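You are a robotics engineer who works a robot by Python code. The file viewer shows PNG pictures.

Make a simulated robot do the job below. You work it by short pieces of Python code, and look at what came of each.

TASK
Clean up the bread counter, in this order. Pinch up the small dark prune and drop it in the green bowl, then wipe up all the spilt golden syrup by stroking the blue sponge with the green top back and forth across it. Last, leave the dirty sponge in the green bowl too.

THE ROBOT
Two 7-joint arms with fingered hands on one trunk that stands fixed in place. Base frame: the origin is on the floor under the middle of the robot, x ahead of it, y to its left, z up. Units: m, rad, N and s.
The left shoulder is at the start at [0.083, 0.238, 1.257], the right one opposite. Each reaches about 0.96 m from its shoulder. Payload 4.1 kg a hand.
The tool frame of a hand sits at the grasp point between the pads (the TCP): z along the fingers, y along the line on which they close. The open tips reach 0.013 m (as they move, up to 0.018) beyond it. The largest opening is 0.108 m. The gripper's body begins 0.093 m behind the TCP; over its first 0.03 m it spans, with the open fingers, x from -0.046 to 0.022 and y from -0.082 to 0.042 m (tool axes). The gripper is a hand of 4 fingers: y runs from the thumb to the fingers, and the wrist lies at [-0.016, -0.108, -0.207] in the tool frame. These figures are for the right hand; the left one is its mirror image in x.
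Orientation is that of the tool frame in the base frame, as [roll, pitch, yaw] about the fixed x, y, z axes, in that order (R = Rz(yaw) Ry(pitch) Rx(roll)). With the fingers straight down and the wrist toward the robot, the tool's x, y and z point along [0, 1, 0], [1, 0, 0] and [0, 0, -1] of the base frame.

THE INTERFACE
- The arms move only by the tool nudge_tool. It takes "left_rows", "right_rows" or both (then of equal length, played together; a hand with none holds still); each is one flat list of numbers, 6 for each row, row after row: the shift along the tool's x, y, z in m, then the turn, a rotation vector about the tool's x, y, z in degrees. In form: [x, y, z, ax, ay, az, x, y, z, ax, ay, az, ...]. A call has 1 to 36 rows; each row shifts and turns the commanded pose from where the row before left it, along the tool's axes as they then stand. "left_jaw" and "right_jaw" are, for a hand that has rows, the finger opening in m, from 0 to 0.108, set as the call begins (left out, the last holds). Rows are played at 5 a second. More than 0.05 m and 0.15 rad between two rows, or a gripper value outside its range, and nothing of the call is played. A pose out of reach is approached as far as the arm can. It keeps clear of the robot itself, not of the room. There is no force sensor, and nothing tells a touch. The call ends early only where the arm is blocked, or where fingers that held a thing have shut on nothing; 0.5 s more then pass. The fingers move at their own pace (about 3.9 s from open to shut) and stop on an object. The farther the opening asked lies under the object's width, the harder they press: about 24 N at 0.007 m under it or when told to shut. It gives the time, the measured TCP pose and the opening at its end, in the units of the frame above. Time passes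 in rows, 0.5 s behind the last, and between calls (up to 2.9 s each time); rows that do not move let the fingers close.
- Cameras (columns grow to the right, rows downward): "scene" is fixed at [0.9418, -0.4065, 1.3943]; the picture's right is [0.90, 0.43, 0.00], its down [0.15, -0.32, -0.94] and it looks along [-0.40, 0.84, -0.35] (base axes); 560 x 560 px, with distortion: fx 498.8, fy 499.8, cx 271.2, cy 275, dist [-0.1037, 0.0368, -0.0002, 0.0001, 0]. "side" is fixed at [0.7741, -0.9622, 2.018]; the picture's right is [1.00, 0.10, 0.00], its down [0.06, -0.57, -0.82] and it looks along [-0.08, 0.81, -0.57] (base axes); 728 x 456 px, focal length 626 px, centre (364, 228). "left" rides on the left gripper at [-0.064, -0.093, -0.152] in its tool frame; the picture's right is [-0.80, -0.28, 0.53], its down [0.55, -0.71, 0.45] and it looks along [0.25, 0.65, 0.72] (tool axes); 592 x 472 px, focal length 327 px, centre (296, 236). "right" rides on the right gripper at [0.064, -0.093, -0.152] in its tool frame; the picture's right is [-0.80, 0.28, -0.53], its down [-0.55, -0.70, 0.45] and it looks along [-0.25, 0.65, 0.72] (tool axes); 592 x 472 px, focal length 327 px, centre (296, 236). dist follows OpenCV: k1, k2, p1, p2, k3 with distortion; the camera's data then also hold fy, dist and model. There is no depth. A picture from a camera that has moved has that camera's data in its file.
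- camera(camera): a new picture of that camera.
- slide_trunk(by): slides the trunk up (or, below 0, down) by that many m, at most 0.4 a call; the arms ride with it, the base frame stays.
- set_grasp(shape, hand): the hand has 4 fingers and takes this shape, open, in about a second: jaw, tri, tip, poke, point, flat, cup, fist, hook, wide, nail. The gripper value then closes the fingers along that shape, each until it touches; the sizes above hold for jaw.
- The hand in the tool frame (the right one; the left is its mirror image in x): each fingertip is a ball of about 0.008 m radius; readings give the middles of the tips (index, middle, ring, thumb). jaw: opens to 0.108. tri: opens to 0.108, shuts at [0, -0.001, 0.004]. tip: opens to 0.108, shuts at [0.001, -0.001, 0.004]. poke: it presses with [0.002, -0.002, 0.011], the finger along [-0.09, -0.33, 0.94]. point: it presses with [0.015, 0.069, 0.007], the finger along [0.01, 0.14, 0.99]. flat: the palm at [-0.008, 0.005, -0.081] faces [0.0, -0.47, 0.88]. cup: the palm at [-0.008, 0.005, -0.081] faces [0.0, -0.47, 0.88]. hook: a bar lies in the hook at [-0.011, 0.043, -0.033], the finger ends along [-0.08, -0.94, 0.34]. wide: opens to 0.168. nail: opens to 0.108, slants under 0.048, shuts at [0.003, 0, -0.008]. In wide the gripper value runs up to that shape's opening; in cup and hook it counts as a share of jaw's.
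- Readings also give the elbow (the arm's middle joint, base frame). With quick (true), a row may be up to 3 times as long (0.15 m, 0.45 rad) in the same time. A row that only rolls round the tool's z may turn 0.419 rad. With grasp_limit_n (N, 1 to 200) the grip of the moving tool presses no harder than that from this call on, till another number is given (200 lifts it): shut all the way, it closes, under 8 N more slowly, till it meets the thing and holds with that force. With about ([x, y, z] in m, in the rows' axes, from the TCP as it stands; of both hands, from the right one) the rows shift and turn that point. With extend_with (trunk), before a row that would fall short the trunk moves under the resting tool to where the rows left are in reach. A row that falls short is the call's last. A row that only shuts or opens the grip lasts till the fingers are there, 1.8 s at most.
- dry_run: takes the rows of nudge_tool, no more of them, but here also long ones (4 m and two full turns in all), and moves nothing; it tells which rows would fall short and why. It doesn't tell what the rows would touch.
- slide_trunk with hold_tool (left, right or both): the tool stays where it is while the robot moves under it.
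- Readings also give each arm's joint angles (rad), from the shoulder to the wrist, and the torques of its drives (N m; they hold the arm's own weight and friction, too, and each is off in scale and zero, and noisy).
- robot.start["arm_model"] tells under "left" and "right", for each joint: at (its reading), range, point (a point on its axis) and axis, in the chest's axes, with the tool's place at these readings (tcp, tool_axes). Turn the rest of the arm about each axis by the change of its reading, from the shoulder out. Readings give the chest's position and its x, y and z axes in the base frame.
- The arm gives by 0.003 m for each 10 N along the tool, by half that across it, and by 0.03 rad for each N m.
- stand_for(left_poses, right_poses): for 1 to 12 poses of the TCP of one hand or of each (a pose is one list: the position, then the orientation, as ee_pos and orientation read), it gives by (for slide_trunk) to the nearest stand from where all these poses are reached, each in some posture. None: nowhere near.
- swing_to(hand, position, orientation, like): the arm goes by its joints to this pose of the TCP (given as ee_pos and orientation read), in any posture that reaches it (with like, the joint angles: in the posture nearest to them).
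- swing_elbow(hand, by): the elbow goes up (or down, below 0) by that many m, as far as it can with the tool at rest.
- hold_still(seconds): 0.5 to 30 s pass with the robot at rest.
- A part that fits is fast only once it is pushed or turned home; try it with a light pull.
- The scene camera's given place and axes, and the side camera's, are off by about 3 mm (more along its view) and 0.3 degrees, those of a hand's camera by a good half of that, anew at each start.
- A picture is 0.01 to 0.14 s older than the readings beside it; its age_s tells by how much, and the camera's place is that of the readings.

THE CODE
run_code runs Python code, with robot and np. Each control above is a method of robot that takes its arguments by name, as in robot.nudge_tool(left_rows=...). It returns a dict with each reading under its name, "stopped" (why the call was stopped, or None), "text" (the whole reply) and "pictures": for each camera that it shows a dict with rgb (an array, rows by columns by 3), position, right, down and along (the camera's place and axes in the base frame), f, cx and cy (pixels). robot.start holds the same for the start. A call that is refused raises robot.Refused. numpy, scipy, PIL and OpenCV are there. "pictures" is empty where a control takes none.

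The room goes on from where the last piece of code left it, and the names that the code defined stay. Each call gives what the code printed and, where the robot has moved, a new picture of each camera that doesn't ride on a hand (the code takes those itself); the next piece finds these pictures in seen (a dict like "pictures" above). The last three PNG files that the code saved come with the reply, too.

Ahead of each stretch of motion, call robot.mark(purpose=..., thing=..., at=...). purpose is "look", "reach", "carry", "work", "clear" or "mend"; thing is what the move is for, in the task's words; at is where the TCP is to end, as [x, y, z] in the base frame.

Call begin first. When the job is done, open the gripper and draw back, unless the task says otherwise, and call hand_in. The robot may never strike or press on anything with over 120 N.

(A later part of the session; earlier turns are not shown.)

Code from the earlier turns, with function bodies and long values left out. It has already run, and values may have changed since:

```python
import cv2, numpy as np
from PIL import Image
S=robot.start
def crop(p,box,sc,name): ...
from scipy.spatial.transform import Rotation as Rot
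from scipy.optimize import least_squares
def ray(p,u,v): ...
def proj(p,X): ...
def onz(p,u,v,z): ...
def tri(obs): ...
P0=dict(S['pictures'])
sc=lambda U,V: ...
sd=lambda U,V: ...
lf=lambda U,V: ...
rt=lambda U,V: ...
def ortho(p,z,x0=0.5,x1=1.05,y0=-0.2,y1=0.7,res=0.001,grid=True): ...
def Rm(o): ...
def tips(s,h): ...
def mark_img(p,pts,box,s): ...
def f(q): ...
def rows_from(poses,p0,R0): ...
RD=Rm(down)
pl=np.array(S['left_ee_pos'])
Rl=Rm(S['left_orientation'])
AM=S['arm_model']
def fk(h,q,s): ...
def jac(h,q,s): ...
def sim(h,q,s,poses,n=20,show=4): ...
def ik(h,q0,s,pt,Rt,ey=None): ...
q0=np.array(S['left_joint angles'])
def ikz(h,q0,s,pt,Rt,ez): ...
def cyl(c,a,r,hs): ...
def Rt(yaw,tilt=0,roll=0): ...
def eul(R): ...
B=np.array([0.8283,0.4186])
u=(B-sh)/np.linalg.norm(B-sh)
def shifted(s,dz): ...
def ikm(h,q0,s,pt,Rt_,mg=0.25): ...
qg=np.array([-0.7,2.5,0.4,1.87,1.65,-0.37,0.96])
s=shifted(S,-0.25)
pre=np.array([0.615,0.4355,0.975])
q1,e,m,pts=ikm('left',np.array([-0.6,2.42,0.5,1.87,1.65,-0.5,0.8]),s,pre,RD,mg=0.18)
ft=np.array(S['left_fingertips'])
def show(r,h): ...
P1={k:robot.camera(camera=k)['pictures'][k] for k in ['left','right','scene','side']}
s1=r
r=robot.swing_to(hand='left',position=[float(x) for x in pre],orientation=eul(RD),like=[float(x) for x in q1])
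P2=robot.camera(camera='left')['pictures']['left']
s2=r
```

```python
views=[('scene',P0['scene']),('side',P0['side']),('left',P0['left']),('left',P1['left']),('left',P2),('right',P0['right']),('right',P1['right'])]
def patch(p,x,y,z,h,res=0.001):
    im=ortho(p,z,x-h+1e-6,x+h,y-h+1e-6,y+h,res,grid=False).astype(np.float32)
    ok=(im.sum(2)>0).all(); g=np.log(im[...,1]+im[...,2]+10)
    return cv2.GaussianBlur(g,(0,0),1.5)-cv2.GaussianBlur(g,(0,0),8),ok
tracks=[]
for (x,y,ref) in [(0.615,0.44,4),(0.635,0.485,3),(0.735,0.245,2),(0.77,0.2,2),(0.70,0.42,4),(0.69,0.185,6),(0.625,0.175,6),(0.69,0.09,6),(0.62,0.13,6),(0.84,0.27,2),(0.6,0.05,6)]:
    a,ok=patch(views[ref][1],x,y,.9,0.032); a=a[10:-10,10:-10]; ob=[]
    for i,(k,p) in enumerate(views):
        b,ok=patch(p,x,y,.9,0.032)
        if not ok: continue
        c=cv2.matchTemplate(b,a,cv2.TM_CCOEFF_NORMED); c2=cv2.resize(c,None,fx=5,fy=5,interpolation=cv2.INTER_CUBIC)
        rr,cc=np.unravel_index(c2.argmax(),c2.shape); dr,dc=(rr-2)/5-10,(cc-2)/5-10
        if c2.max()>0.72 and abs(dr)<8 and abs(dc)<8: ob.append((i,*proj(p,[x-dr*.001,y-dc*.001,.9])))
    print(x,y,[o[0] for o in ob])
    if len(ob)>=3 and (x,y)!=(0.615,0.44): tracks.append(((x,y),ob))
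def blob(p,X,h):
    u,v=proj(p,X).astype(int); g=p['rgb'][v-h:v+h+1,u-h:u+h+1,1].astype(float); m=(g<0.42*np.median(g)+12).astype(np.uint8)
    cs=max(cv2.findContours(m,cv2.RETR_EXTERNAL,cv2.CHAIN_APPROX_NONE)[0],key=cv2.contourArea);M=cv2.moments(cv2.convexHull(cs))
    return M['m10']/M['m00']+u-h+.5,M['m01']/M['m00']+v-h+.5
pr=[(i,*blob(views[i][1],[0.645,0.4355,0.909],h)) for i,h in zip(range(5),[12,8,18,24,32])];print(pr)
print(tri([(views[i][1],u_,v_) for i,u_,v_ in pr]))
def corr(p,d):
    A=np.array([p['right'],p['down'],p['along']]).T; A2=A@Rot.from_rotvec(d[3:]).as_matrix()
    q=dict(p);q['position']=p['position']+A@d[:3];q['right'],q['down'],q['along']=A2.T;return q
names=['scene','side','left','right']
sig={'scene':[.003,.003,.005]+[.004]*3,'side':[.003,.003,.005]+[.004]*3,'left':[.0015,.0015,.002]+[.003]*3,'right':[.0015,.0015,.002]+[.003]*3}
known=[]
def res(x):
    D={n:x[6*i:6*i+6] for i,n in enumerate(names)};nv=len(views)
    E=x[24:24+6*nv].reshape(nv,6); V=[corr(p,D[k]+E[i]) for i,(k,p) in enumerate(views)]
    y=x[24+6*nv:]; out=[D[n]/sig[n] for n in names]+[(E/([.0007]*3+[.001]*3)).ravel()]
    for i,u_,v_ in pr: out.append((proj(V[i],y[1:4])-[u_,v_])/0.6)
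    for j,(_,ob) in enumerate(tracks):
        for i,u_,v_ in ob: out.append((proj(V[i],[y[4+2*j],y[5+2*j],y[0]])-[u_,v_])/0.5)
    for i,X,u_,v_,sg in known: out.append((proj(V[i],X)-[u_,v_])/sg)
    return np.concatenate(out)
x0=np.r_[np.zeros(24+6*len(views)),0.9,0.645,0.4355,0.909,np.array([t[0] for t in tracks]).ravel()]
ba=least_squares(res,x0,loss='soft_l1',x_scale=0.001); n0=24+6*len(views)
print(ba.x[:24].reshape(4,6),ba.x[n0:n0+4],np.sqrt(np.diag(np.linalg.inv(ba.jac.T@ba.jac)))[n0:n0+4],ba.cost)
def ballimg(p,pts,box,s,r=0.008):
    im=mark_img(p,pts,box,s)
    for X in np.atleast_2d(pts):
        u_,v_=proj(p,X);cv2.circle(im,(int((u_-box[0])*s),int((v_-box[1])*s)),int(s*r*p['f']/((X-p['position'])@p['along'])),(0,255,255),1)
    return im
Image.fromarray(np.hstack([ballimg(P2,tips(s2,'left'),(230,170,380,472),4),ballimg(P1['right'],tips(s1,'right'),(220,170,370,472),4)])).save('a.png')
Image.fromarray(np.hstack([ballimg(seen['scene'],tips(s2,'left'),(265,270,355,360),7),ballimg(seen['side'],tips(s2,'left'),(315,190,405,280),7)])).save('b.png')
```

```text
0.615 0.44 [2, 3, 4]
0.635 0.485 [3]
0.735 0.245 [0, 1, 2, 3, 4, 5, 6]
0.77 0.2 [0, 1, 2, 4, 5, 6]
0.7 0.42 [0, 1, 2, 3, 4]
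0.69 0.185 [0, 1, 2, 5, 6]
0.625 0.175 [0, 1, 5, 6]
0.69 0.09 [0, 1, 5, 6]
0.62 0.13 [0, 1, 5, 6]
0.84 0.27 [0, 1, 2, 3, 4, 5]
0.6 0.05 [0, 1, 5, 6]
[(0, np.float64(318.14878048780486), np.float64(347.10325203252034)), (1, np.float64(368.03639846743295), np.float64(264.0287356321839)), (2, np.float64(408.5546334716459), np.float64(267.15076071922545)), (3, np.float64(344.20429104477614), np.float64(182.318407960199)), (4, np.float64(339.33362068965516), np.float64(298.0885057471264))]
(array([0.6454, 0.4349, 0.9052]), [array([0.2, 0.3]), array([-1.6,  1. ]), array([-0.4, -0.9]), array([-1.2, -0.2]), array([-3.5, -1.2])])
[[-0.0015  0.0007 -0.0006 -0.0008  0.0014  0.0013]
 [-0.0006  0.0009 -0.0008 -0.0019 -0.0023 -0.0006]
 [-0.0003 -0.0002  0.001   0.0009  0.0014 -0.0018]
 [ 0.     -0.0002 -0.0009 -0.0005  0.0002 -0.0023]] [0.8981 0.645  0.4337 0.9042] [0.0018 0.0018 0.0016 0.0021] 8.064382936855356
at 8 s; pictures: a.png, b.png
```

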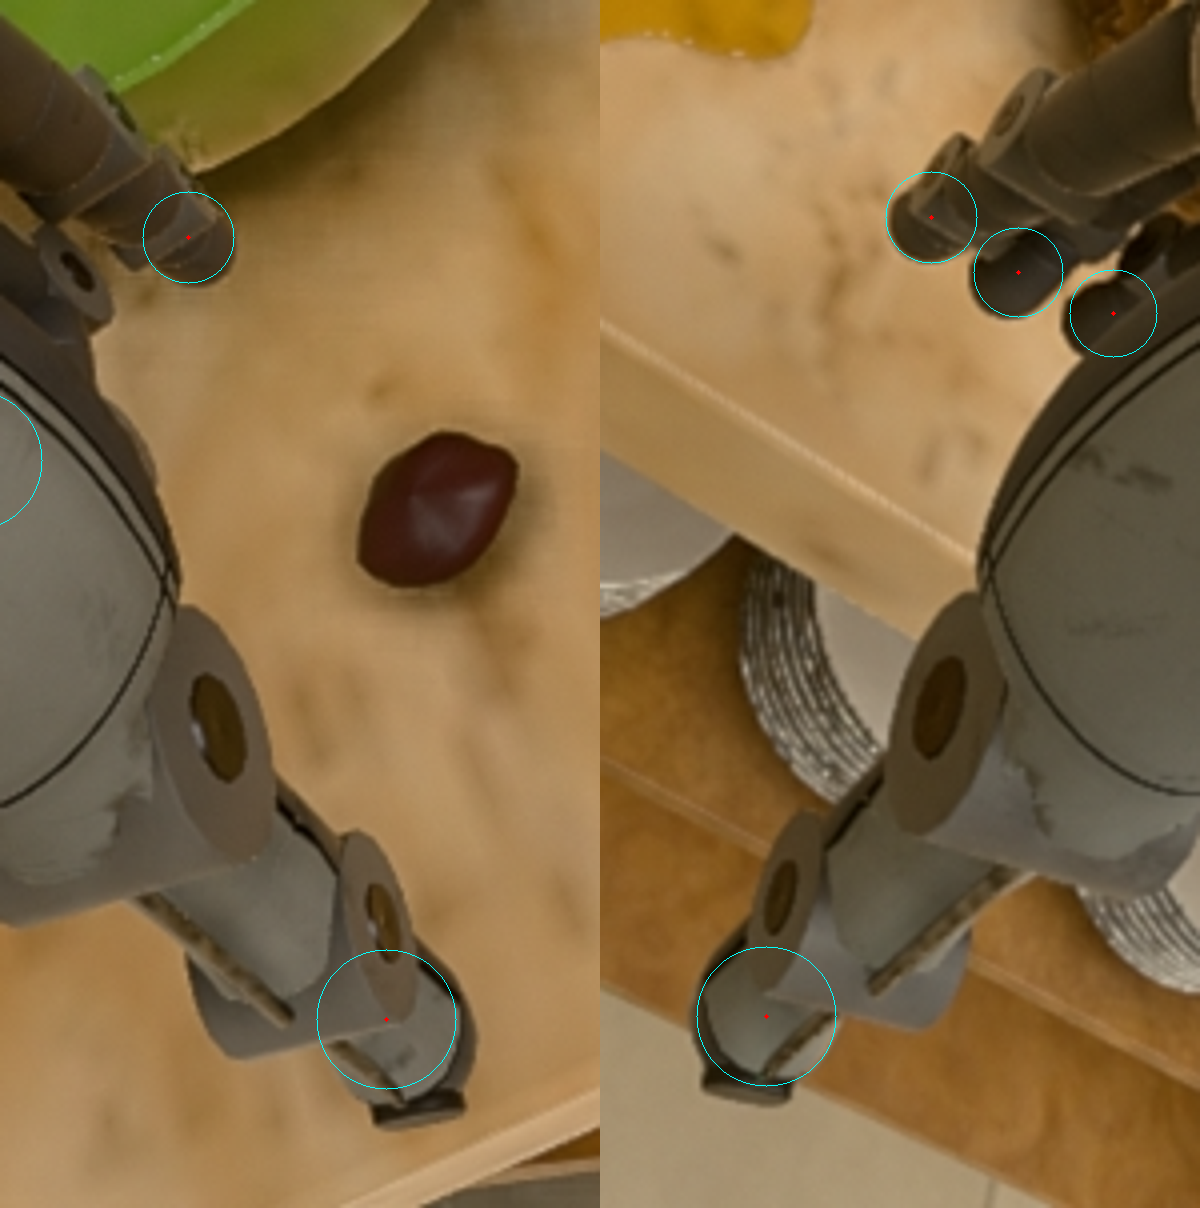

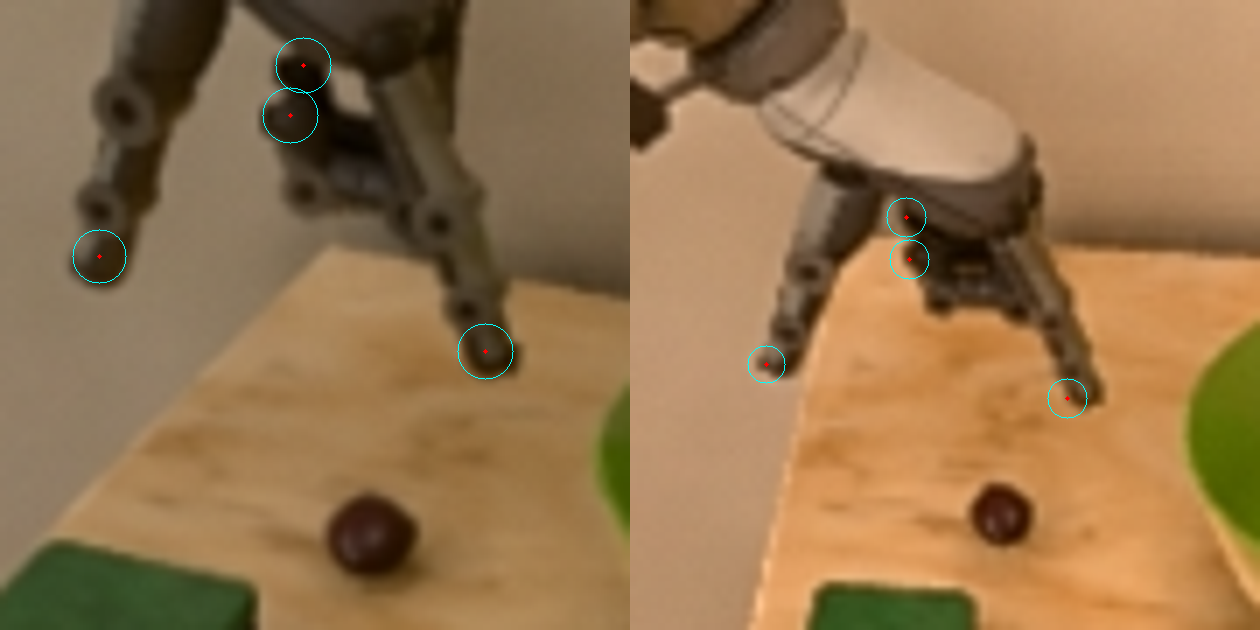

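```python
from scipy.spatial.transform import Slerp
from scipy.interpolate import PchipInterpolator
cmd={'left':(pre.copy(),RD.copy()),'right':(np.array(r['right_ee_pos']),Rm(r['right_orientation']))}
def path(h,wps,n,ease=True):
    p0,R0=cmd[h];Ps=np.array([p0]+[w[0] for w in wps],float);Rs=Rot.from_matrix([R0]+[w[1] for w in wps])
    d=np.linalg.norm(np.diff(Ps,axis=0),axis=1)+0.15*(Rs[:-1].inv()*Rs[1:]).magnitude()+1e-6
    t=np.r_[0,np.cumsum(d)]/d.sum();t[-1]=1;k=np.arange(1,n+1)/n
    if ease: k=0.25*k+0.75*(1-np.cos(np.pi*k))/2
    k=np.clip(k,0,1)
    return list(zip(PchipInterpolator(t,Ps)(k),Slerp(t,Rs)(k).as_matrix()))
def play(paths,**kw):
    global r
    a={h+'_rows':rows_from(ps,*cmd[h]) for h,ps in paths.items()}
    r=robot.nudge_tool(**a,**kw)
    for h,ps in paths.items():
        cmd[h]=(np.array(ps[-1][0]),ps[-1][1]);show(r,h);print('  err',np.array(r[h+'_ee_pos'])-cmd[h][0])
    if r['stopped'] or 'short' in r['text']: print(r['text'])
    return r
def cam(k): return robot.camera(camera=k)['pictures'][k]
robot.mark(purpose='reach',thing='small dark prune',at=[0.6445,0.434,0.918])
play({'left':path('left',[([0.636,0.4345,0.952],RD),([0.6445,0.434,0.918],RD)],11)},left_jaw=0.046)
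P3=cam('left');s3=r
Image.fromarray(ballimg(P3,tips(r,'left'),(230,200,400,400),5)).save('a.png')
Image.fromarray(np.hstack([ballimg(cam('scene'),tips(r,'left'),(275,290,365,380),7),ballimg(cam('side'),tips(r,'left'),(325,200,415,290),7)])).save('b.png')
```

```text
t 10.4 stop None pos [0.6439, 0.4334, 0.918] ori [-3.136, -0.001, 1.568] w 0.047
  q [-0.712, 2.393, 0.539, 1.861, 1.677, -0.559, 0.787] tau [14.88, 7.0, 6.38, -4.06, -1.02, 0.65, 0.14] elbow [0.2083, 0.5026, 1.2337] chest [0.0034, 0.0021, 1.0024]
  tips [[0.0003, 0.03, 0.0037], [0.0084, -0.0043, -0.0504], [0.0265, -0.0069, -0.0606], [0.0026, -0.0312, 0.0025]]
  err [-0.0006 -0.0006 -0.    ]
at 10 s; pictures: scene, side, a.png, b.png
```

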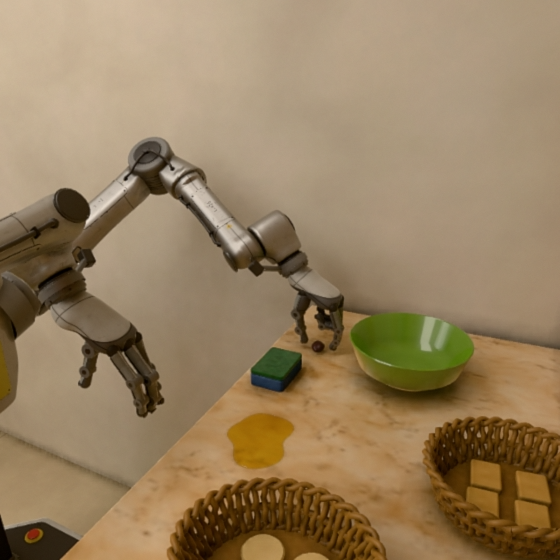

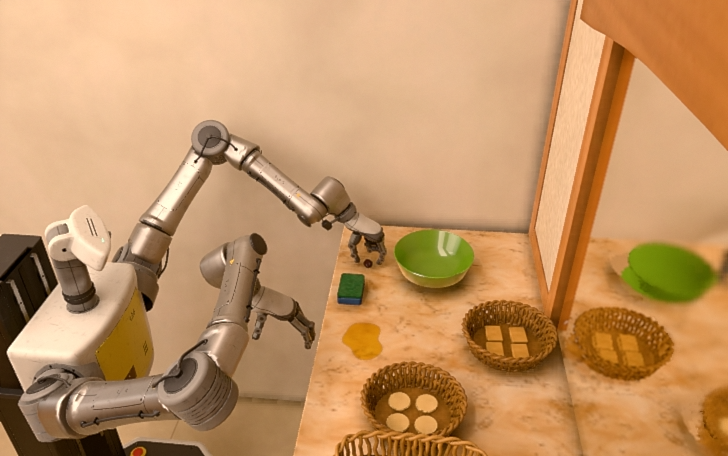

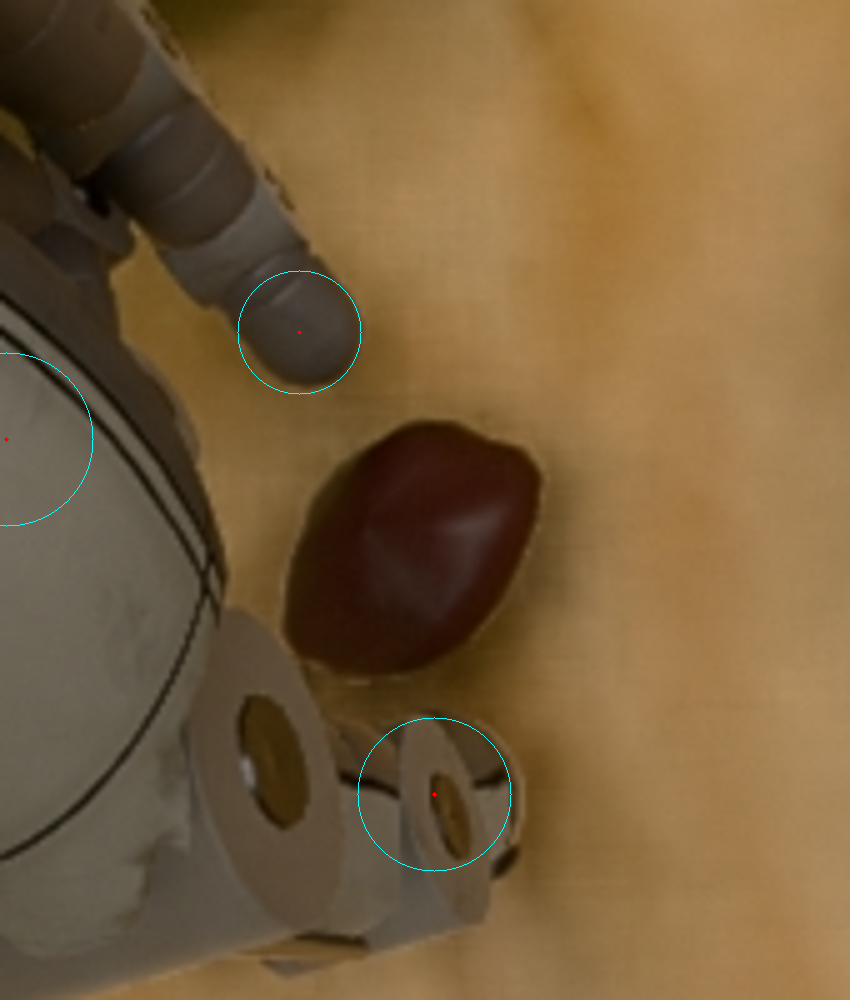

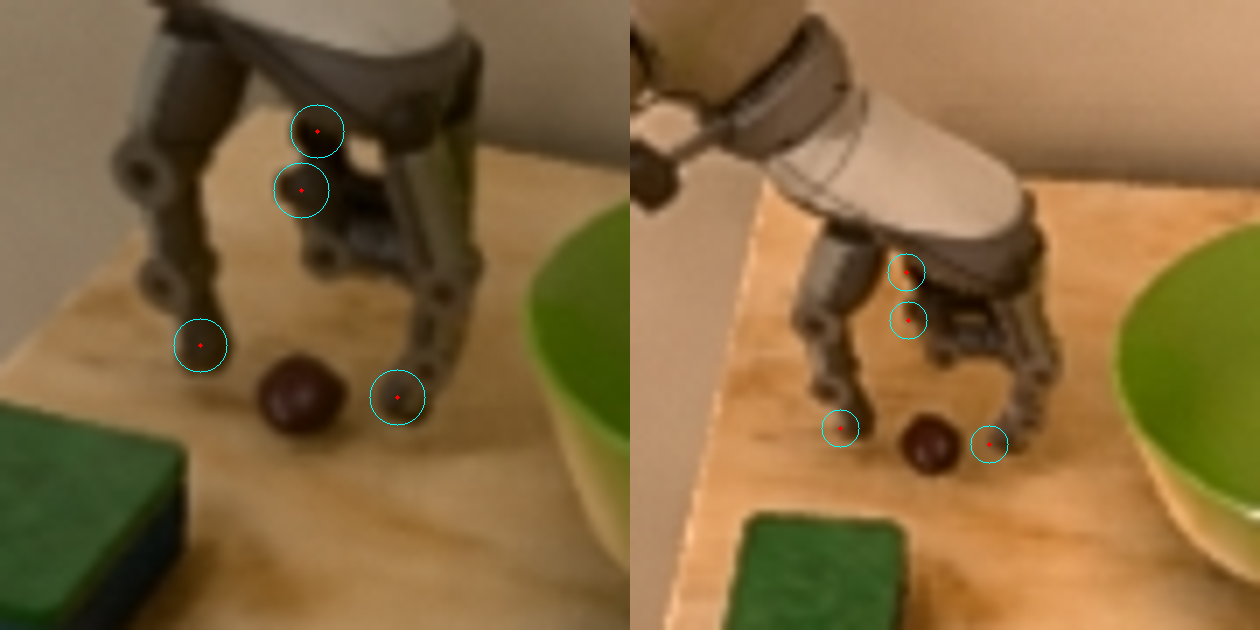

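```python
print(tri([(P3,312.8,310.5),(P0['scene'],318.1,346.4)]),tips(s3,'left')[[0,3]])
views.append(('left',P3))
pr=[(0,318.1,346.4),(1,368.0,263.5),(2,408.6,266.8),(3,344.1,181.4),(4,339.3,297.6),(7,312.8,310.0)]
T3=tips(s3,'left');T2=tips(s2,'left')
known=[(7,T3[0],230+300/5,200+325/5,1.0),(0,T3[0],275+400/7,290+397/7,1.0),(0,T3[3],275+203/7,290+347/7,1.0),(0,T2[0],265+487/7,270+351/7,1),(0,T2[3],265+98/7,270+260/7,1)]
x0=np.r_[np.zeros(24+6*len(views)),0.9,0.645,0.4355,0.909,np.array([t[0] for t in tracks]).ravel()]
ba=least_squares(res,x0,loss='soft_l1',x_scale=0.001); n0=24+6*len(views)
print(ba.x[:24].reshape(4,6),ba.x[n0:n0+4],np.sqrt(np.diag(np.linalg.inv(ba.jac.T@ba.jac)))[n0:n0+4],ba.cost)
DC={n:ba.x[6*i:6*i+6].copy() for i,n in enumerate(names)}
```

```text
(array([0.644 , 0.4335, 0.9069]), [array([-2.3, -1. ]), array([-0.6,  0.5])]) [[0.6739 0.4336 0.9141]
 [0.6127 0.4361 0.9157]]
[[-0.0019  0.0008 -0.0005  0.0003  0.0011  0.0018]
 [-0.0007  0.0007 -0.0003 -0.0017 -0.0029 -0.0007]
 [-0.0007  0.0006  0.0004  0.0007  0.0019 -0.0023]
 [-0.0001  0.     -0.0017 -0.0005 -0.0002 -0.0025]] [0.8985 0.6433 0.4333 0.9061] [0.0011 0.001  0.0009 0.0014] 10.430917350122517
at 10 s; pictures: none, as the robot has not moved
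```

```python
g=np.array([0.6446,0.4336,0.9115])
robot.mark(purpose='reach',thing='small dark prune',at=[float(x) for x in g])
play({'left':path('left',[(g,RD)],2,False)+[(g,RD)]*8},left_jaw=0.0,grasp_limit_n=6)
Image.fromarray(ballimg(cam('left'),tips(r,'left'),(230,200,400,400),5)).save('a.png')
Image.fromarray(np.hstack([ballimg(cam('scene'),tips(r,'left'),(275,290,365,380),7),ballimg(cam('side'),tips(r,'left'),(325,200,415,290),7)])).save('b.png')
wps=[([0.648,0.435,0.97],RD),([0.69,0.438,1.012],Rt(0,8)),([0.75,0.44,1.012],Rt(0,20)),([0.79,0.44,0.98],Rt(0,27))]
print(robot.dry_run(left_rows=rows_from(path('left',wps,16),*cmd['left']))['text'])
```

```text
t 12.9 stop None pos [0.6441, 0.434, 0.9142] ori [-3.14, -0.001, 1.568] w 0.0205
  q [-0.723, 2.395, 0.531, 1.866, 1.653, -0.538, 0.808] tau [12.25, 7.09, 4.94, -3.26, -0.58, 0.21, 0.07] elbow [0.2122, 0.5077, 1.2335] chest [0.003, 0.0018, 1.0024]
  tips [[0.0002, 0.0178, 0.0035], [0.0085, -0.0035, -0.0582], [0.0271, -0.0073, -0.0672], [0.0012, -0.0189, 0.0028]]
  err [-0.0005  0.0004  0.0027]
every row is in reach
left fingertips at the last pose, as now bent (base frame): [[0.808, 0.44, 0.985], [0.76, 0.449, 1.03], [0.753, 0.467, 1.036], [0.774, 0.441, 0.969]]
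at 13 s; pictures: scene, side, a.png, b.png
```

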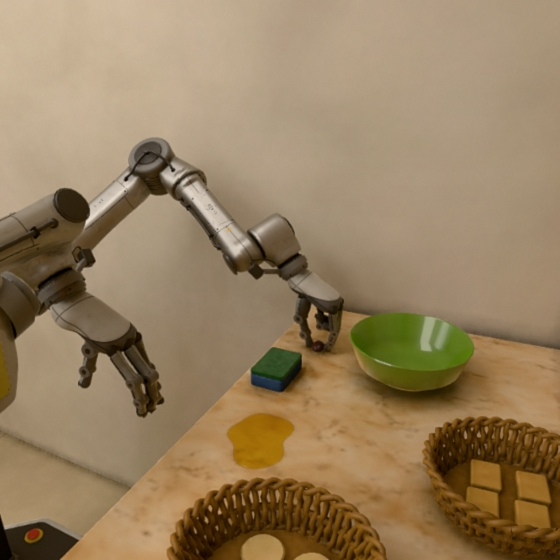

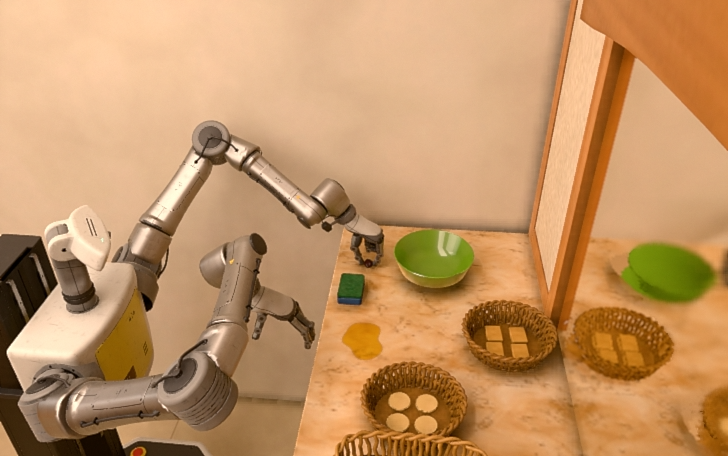

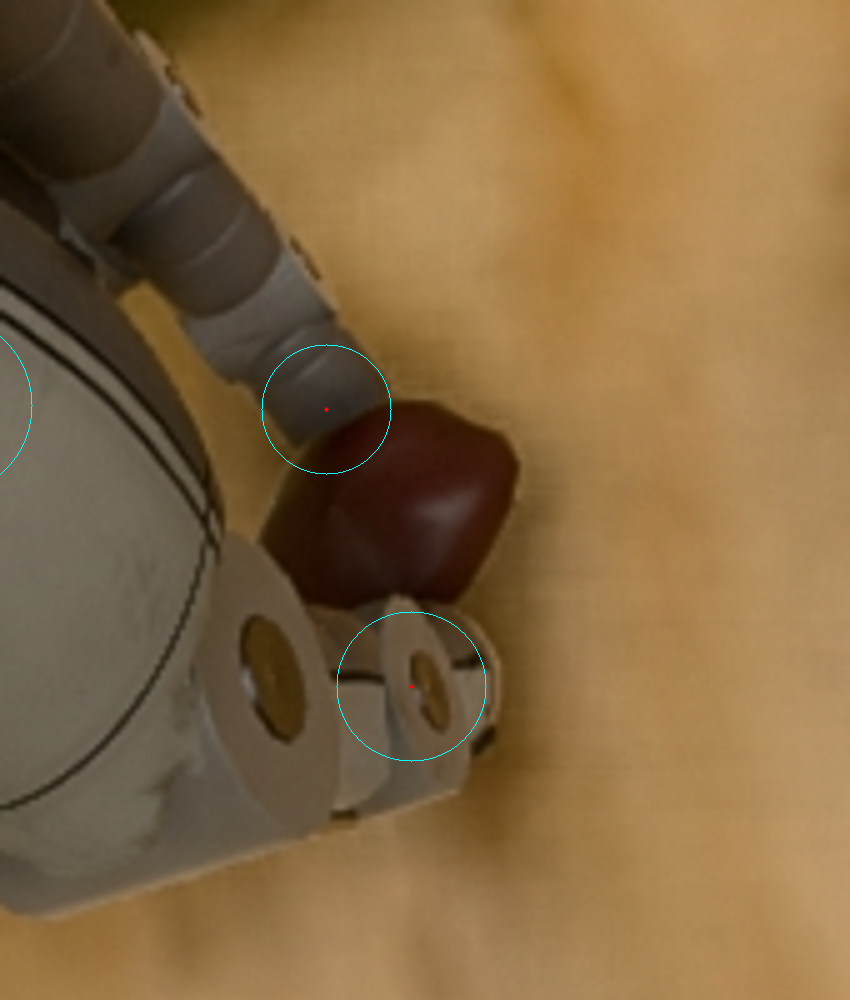

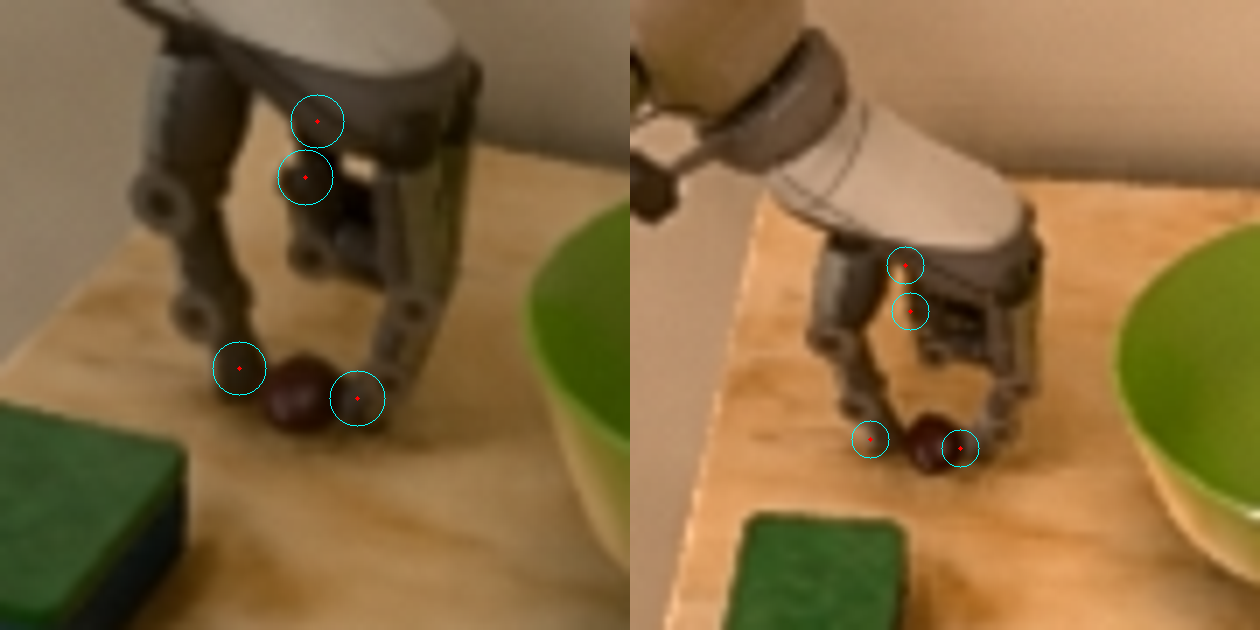

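```python
t1=robot.dry_run(left_rows=rows_from(path('left',wps[:-1]+[([0.80,0.44,0.98],Rt(0,27))],16),*cmd['left']))['text']
t2=robot.dry_run(left_rows=rows_from(path('left',wps[:-1]+[([0.87,0.42,0.98],Rt(0,27))],16),*cmd['left']))['text']
print(t1,'\n',t2)
if t1.startswith('every row') and not t2.startswith('every row'):
    robot.mark(purpose='carry',thing='small dark prune',at=[0.79,0.44,0.98])
    play({'left':path('left',wps,17)})
    crop(cam('left'),(0,0,592,472),2,'a.png')
```

```text
every row is in reach
left fingertips at the last pose, as now bent (base frame): [[0.818, 0.44, 0.984], [0.77, 0.449, 1.03], [0.763, 0.467, 1.036], [0.784, 0.441, 0.969]] 
 left hand would fall short: row 13, 14, 15, 16 (row 13: joint 1, 2 at its end (1 is at the shoulder); short by 0.008 m and 0.0 rad; another posture of the arm reaches the last pose; with extend_with the robot looks for a place from which the rows are in reach)
left fingertips at the last pose, as now bent (base frame): [[0.888, 0.42, 0.984], [0.84, 0.429, 1.03], [0.833, 0.447, 1.036], [0.854, 0.421, 0.968]]
t 16.8 stop None pos [0.7899, 0.4403, 0.9799] ori [2.675, -0.002, 1.571] w 0.0199
  q [-1.157, 2.431, 0.895, 1.525, 0.782, -0.281, 1.452] tau [17.26, -0.71, 7.73, -4.18, -0.56, 0.17, 0.18] elbow [0.2641, 0.5117, 1.1748] chest [0.0038, 0.0019, 1.0023]
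  tips [[0.0, 0.0194, 0.0058], [0.0088, -0.0029, -0.0641], [0.0274, -0.0053, -0.0708], [0.0011, -0.0181, 0.0034]]
  err [-0.0001  0.0003 -0.0001]
at 17 s; pictures: scene, side, a.png
```

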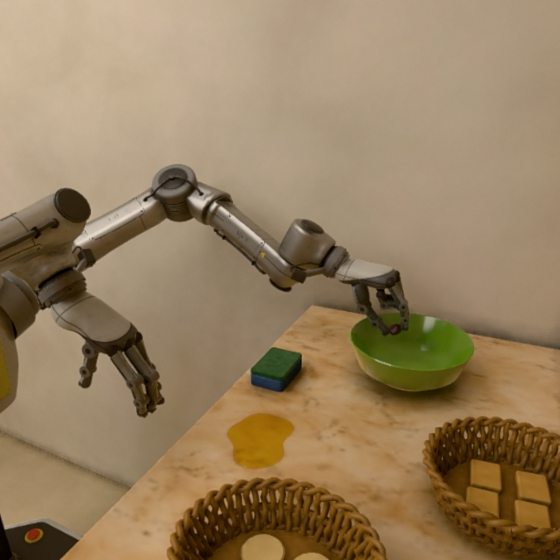

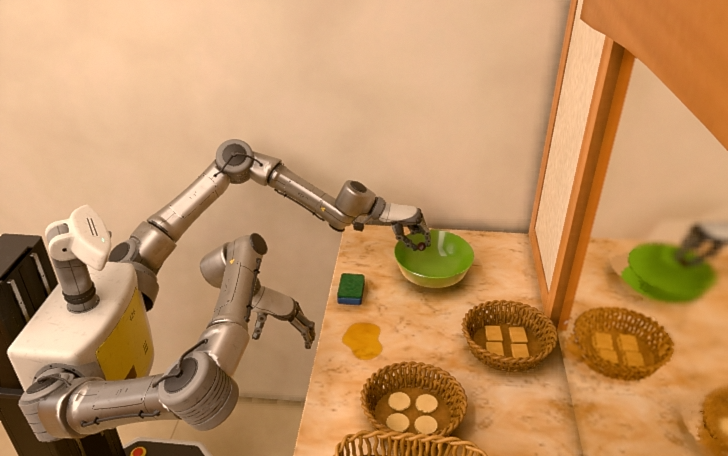

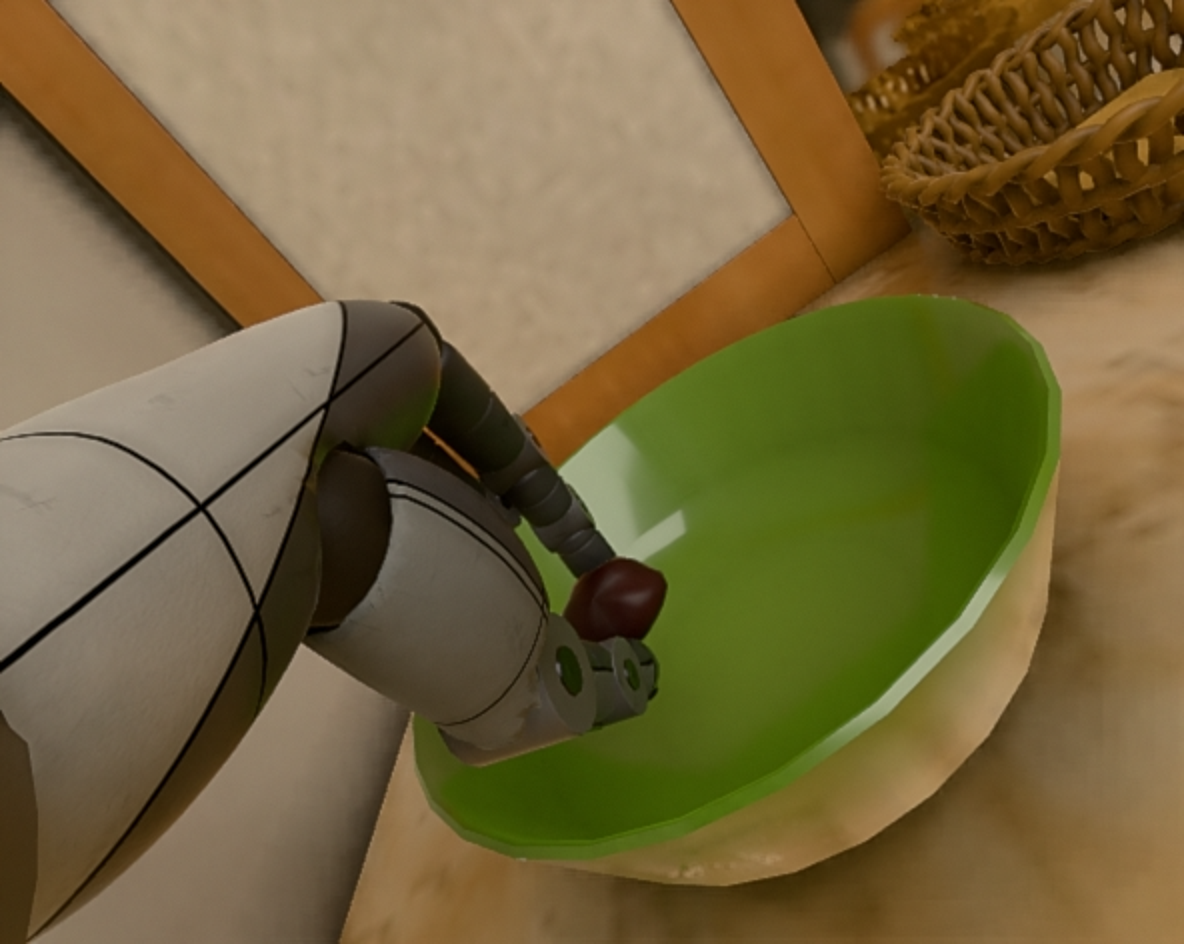

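```python
robot.mark(purpose='clear',thing='small dark prune',at=[0.79,0.44,0.98])
play({'left':[cmd['left']]},left_jaw=0.046)
P4=cam('left');crop(P4,(0,0,592,472),2,'a.png')
cc=lambda k,p:corr(p,DC[k])
L1=cc('left',P1['left']);L2=cc('left',P2);R1=cc('right',P1['right']);SC=cc('scene',P0['scene']);SD=cc('side',P0['side']);R0c=cc('right',P0['right'])
Image.fromarray(np.vstack([np.hstack([ortho(p,0.9315,0.56,0.67,0.24,0.38,0.00025)[:440,:560] for p in pp]) for pp in [(L1,L2),(R1,SC)]])).save('b.png')
Image.fromarray(np.hstack([ortho(p,0.975,0.6,0.95,-0.2,0.15,0.001)[:350,:350] for p in (SC,SD,R0c,R1)])).save('c.png')
sim('left',r['left_joint angles'],r,[([0.76,0.445,1.03],Rt(0,22)),([0.56,0.49,1.12],RD)],show=4)
```

```text
t 18.5 stop None pos [0.7897, 0.4403, 0.98] ori [2.675, -0.002, 1.571] w 0.0432
  q [-1.159, 2.429, 0.897, 1.525, 0.78, -0.279, 1.452] tau [17.56, 0.19, 7.04, -4.32, -0.45, 0.21, 0.2] elbow [0.2641, 0.5117, 1.1748] chest [0.0038, 0.0018, 1.0023]
  tips [[0.0001, 0.0313, 0.0053], [0.0082, -0.0035, -0.0507], [0.0269, -0.0086, -0.0596], [0.0028, -0.0308, 0.0031]]
  err [-0.0003  0.0003  0.    ]
[0.779 0.44  0.994] elbow [0.258 0.506 1.191] wr [0.592 0.456 1.134] [-1.06  2.44  0.81  1.55  0.91 -0.27  1.37]
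[0.773 0.442 1.006] elbow [0.253 0.499 1.208] wr [0.589 0.458 1.15 ] [-0.97  2.45  0.72  1.56  1.06 -0.27  1.27]
[0.766 0.443 1.018] elbow [0.248 0.49  1.223] wr [0.585 0.459 1.166] [-0.88  2.47  0.64  1.57  1.23 -0.26  1.15]
[0.76  0.445 1.03 ] elbow [0.243 0.482 1.236] wr [0.582 0.461 1.181] [-0.81  2.49  0.6   1.58  1.41 -0.28  1.01]
[0.71  0.456 1.053] elbow [0.206 0.499 1.246] wr [0.547 0.472 1.22 ] [-0.66  2.4   0.61  1.65  1.71 -0.49  0.69]
[0.66  0.467 1.075] elbow [0.173 0.518 1.242] wr [0.514 0.484 1.258] [-0.53  2.31  0.64  1.68  1.83 -0.72  0.55]
[0.61  0.479 1.097] elbow [0.146 0.534 1.235] wr [0.482 0.495 1.293] [-0.4   2.24  0.65  1.69  1.91 -0.95  0.47]
[0.56 0.49 1.12] elbow [0.126 0.546 1.226] wr [0.452 0.506 1.327] [-0.28  2.18  0.66  1.69  1.96 -1.18  0.42]
at 19 s; pictures: scene, side, a.png, b.png, c.png
```

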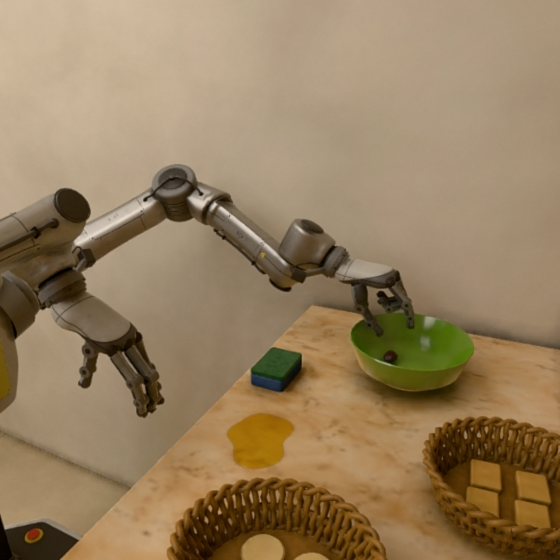

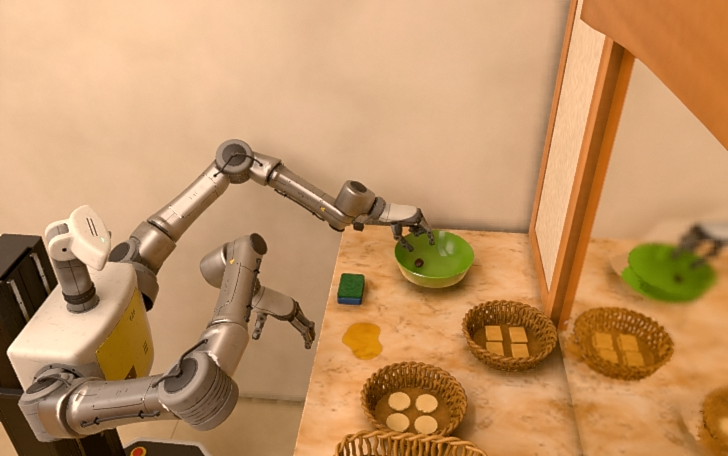

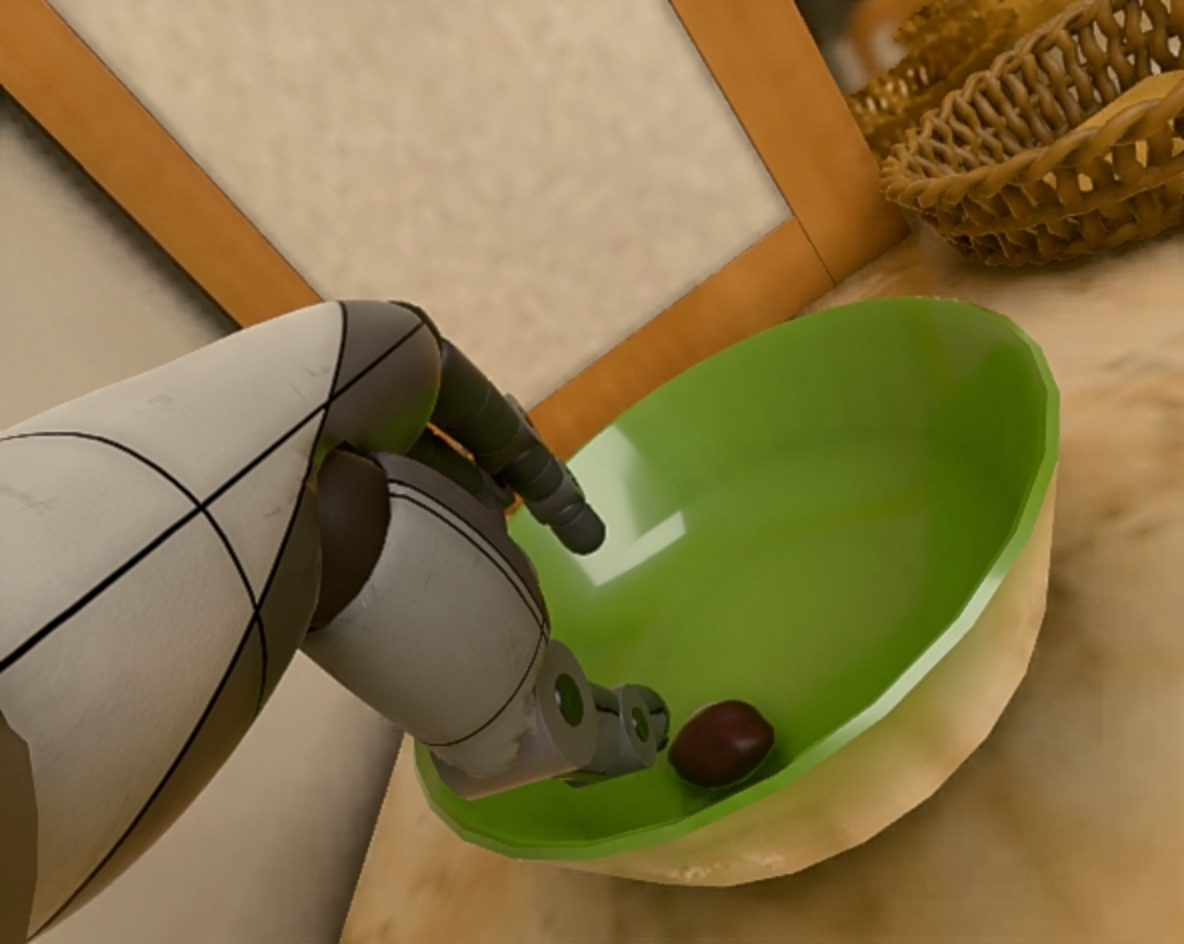

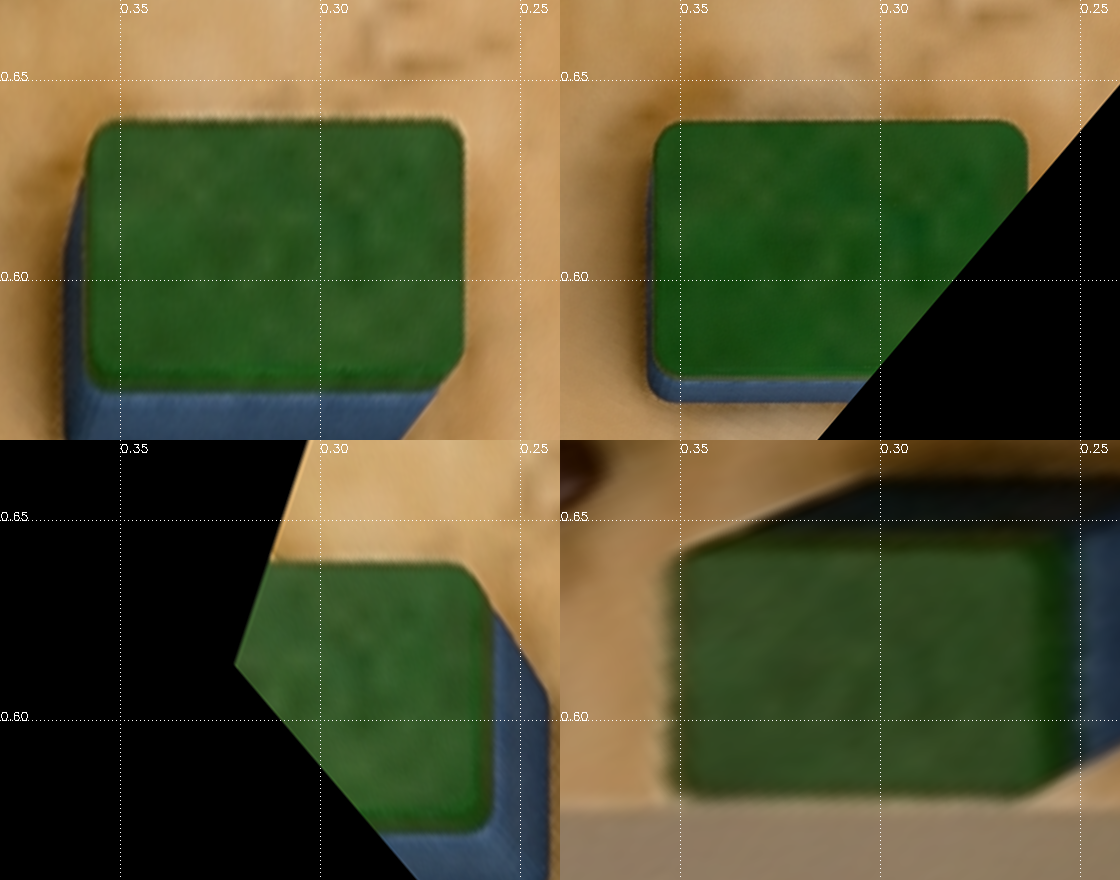

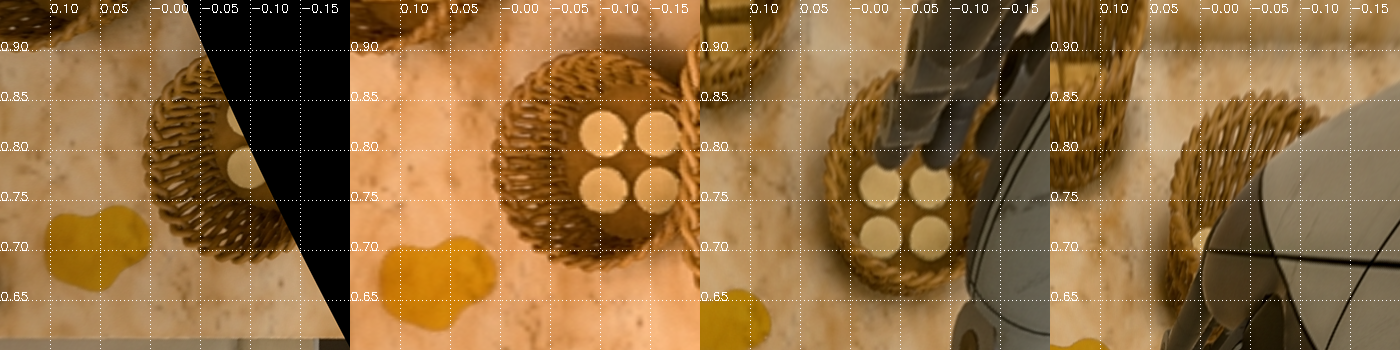

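```python
cmd['right']=(np.array(r['right_ee_pos']),Rm(r['right_orientation']));print(cmd['right'])
G=np.array([0.610,0.314,0.921])
pL=path('left',[([0.775,0.442,1.025],Rt(0,24)),([0.70,0.455,1.07],Rt(0,15)),([0.57,0.48,1.11],RD)],16)
pR=path('right',[([0.585,0.26,0.99],RD),([0.61,0.312,0.96],RD),(G,RD)],20)
pR=[cmd['right']]*3+pR; pL=pL+[pL[-1]]*(len(pR)-len(pL))
print(robot.dry_run(left_rows=rows_from(pL,*cmd['left']),right_rows=rows_from(pR,*cmd['right']))['text'])
for yaw,tilt,rr in [(37,45,0.065),(37,45,0.055),(37,50,0.05),(37,55,0.045),(37,35,0.07)]:
    ps=[pR[-1],([0.72,0.18,0.92],RD),([0.62,0.10,0.92],RD),([0.72,0.10,0.92],RD),([0.72,0.25,1.03],Rt(25,30)),(list(B-u*rr)+[1.02],Rt(yaw,tilt))]
    print(yaw,tilt,rr,robot.dry_run(left_rows=rows_from([pL[-1]]*len(ps),*cmd['left']),right_rows=rows_from(ps,*cmd['right']))['text'])
```

```text
(array([0.4859, 0.042 , 0.995 ]), array([[ 0.0018,  1.    , -0.0016],
       [ 1.    , -0.0018, -0.001 ],
       [-0.001 , -0.0016, -1.    ]]))
right hand would fall short: row 18, 19 (row 18: the arm would meet the robot's body; short by 0.024 m and 0.0 rad; the last pose is in reach with the trunk moved by 0.2 m; with extend_with the robot looks for a place from which the rows are in reach)
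left fingertips at the last pose, as now bent (base frame): [[0.601, 0.48, 1.105], [0.566, 0.489, 1.161], [0.562, 0.507, 1.17], [0.539, 0.483, 1.107]]
right fingertips at the last pose, as now bent (base frame): [[0.67, 0.323, 0.918], [0.671, 0.304, 0.918], [0.671, 0.286, 0.922], [0.548, 0.307, 0.92]]
37 45 0.065 right hand would fall short: row 1 (row 1: the arm would meet the robot's body; short by 0.027 m and 0.0 rad; another posture of the arm reaches the last pose; with extend_with the robot looks for a place from which the rows are in reach)
left fingertips at the last pose, as now bent (base frame): [[0.601, 0.48, 1.105], [0.566, 0.489, 1.161], [0.562, 0.507, 1.17], [0.539, 0.483, 1.107]]
right fingertips at the last pose, as now bent (base frame): [[0.809, 0.41, 1.062], [0.821, 0.396, 1.063], [0.83, 0.379, 1.065], [0.749, 0.345, 0.977]]
37 45 0.055 right hand would fall short: row 1, 6 (row 1: the arm would meet the robot's body; short by 0.027 m and 0.0 rad; another posture of the arm reaches the last pose; with extend_with the robot looks for a place from which the rows are in reach)
left fingertips at the last pose, as now bent (base frame): [[0.601, 0.48, 1.105], [0.566, 0.489, 1.161], [0.562, 0.507, 1.17], [0.539, 0.483, 1.107]]
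right fingertips at the last pose, as now bent (base frame): [[0.816, 0.417, 1.062], [0.828, 0.402, 1.063], [0.837, 0.386, 1.065], [0.756, 0.352, 0.977]]
37 50 0.05 right hand would fall short: row 1 (row 1: the arm would meet the robot's body; short by 0.027 m and 0.0 rad; another posture of the arm reaches the last pose; with extend_with the robot looks for a place from which the rows are in reach)
left fingertips at the last pose, as now bent (base frame): [[0.601, 0.48, 1.105], [0.566, 0.489, 1.161], [0.562, 0.507, 1.17], [0.539, 0.483, 1.107]]
right fingertips at the last pose, as now bent (base frame): [[0.817, 0.418, 1.066], [0.829, 0.403, 1.067], [0.838, 0.387, 1.069], [0.763, 0.357, 0.973]]
37 55 0.045 right hand would fall short: row 1, 6 (row 1: the arm would meet the robot's body; short by 0.027 m and 0.0 rad; another posture of the arm reaches the last pose; with extend_with the robot looks for a place from which the rows are in reach)
left fingertips at the last pose, as now bent (base frame): [[0.601, 0.48, 1.105], [0.566, 0.489, 1.161], [0.562, 0.507, 1.17], [0.539, 0.483, 1.107]]
right fingertips at the last pose, as now bent (base frame): [[0.818, 0.419, 1.069], [0.83, 0.404, 1.07], [0.838, 0.388, 1.072], [0.77, 0.363, 0.97]]
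37 35 0.07 right hand would fall short: row 1, 6 (row 1: the arm would meet the robot's body; short by 0.027 m and 0.0 rad; the last pose is in reach with the trunk moved by 0.1 m; with extend_with the robot looks for a place from which the rows are in reach)
left fingertips at the last pose, as now bent (base frame): [[0.601, 0.48, 1.105], [0.566, 0.489, 1.161], [0.562, 0.507, 1.17], [0.539, 0.483, 1.107]]
right fingertips at the last pose, as now bent (base frame): [[0.81, 0.411, 1.053], [0.822, 0.396, 1.054], [0.831, 0.38, 1.057], [0.739, 0.337, 0.985]]
at 19 s; pictures: scene, side
```

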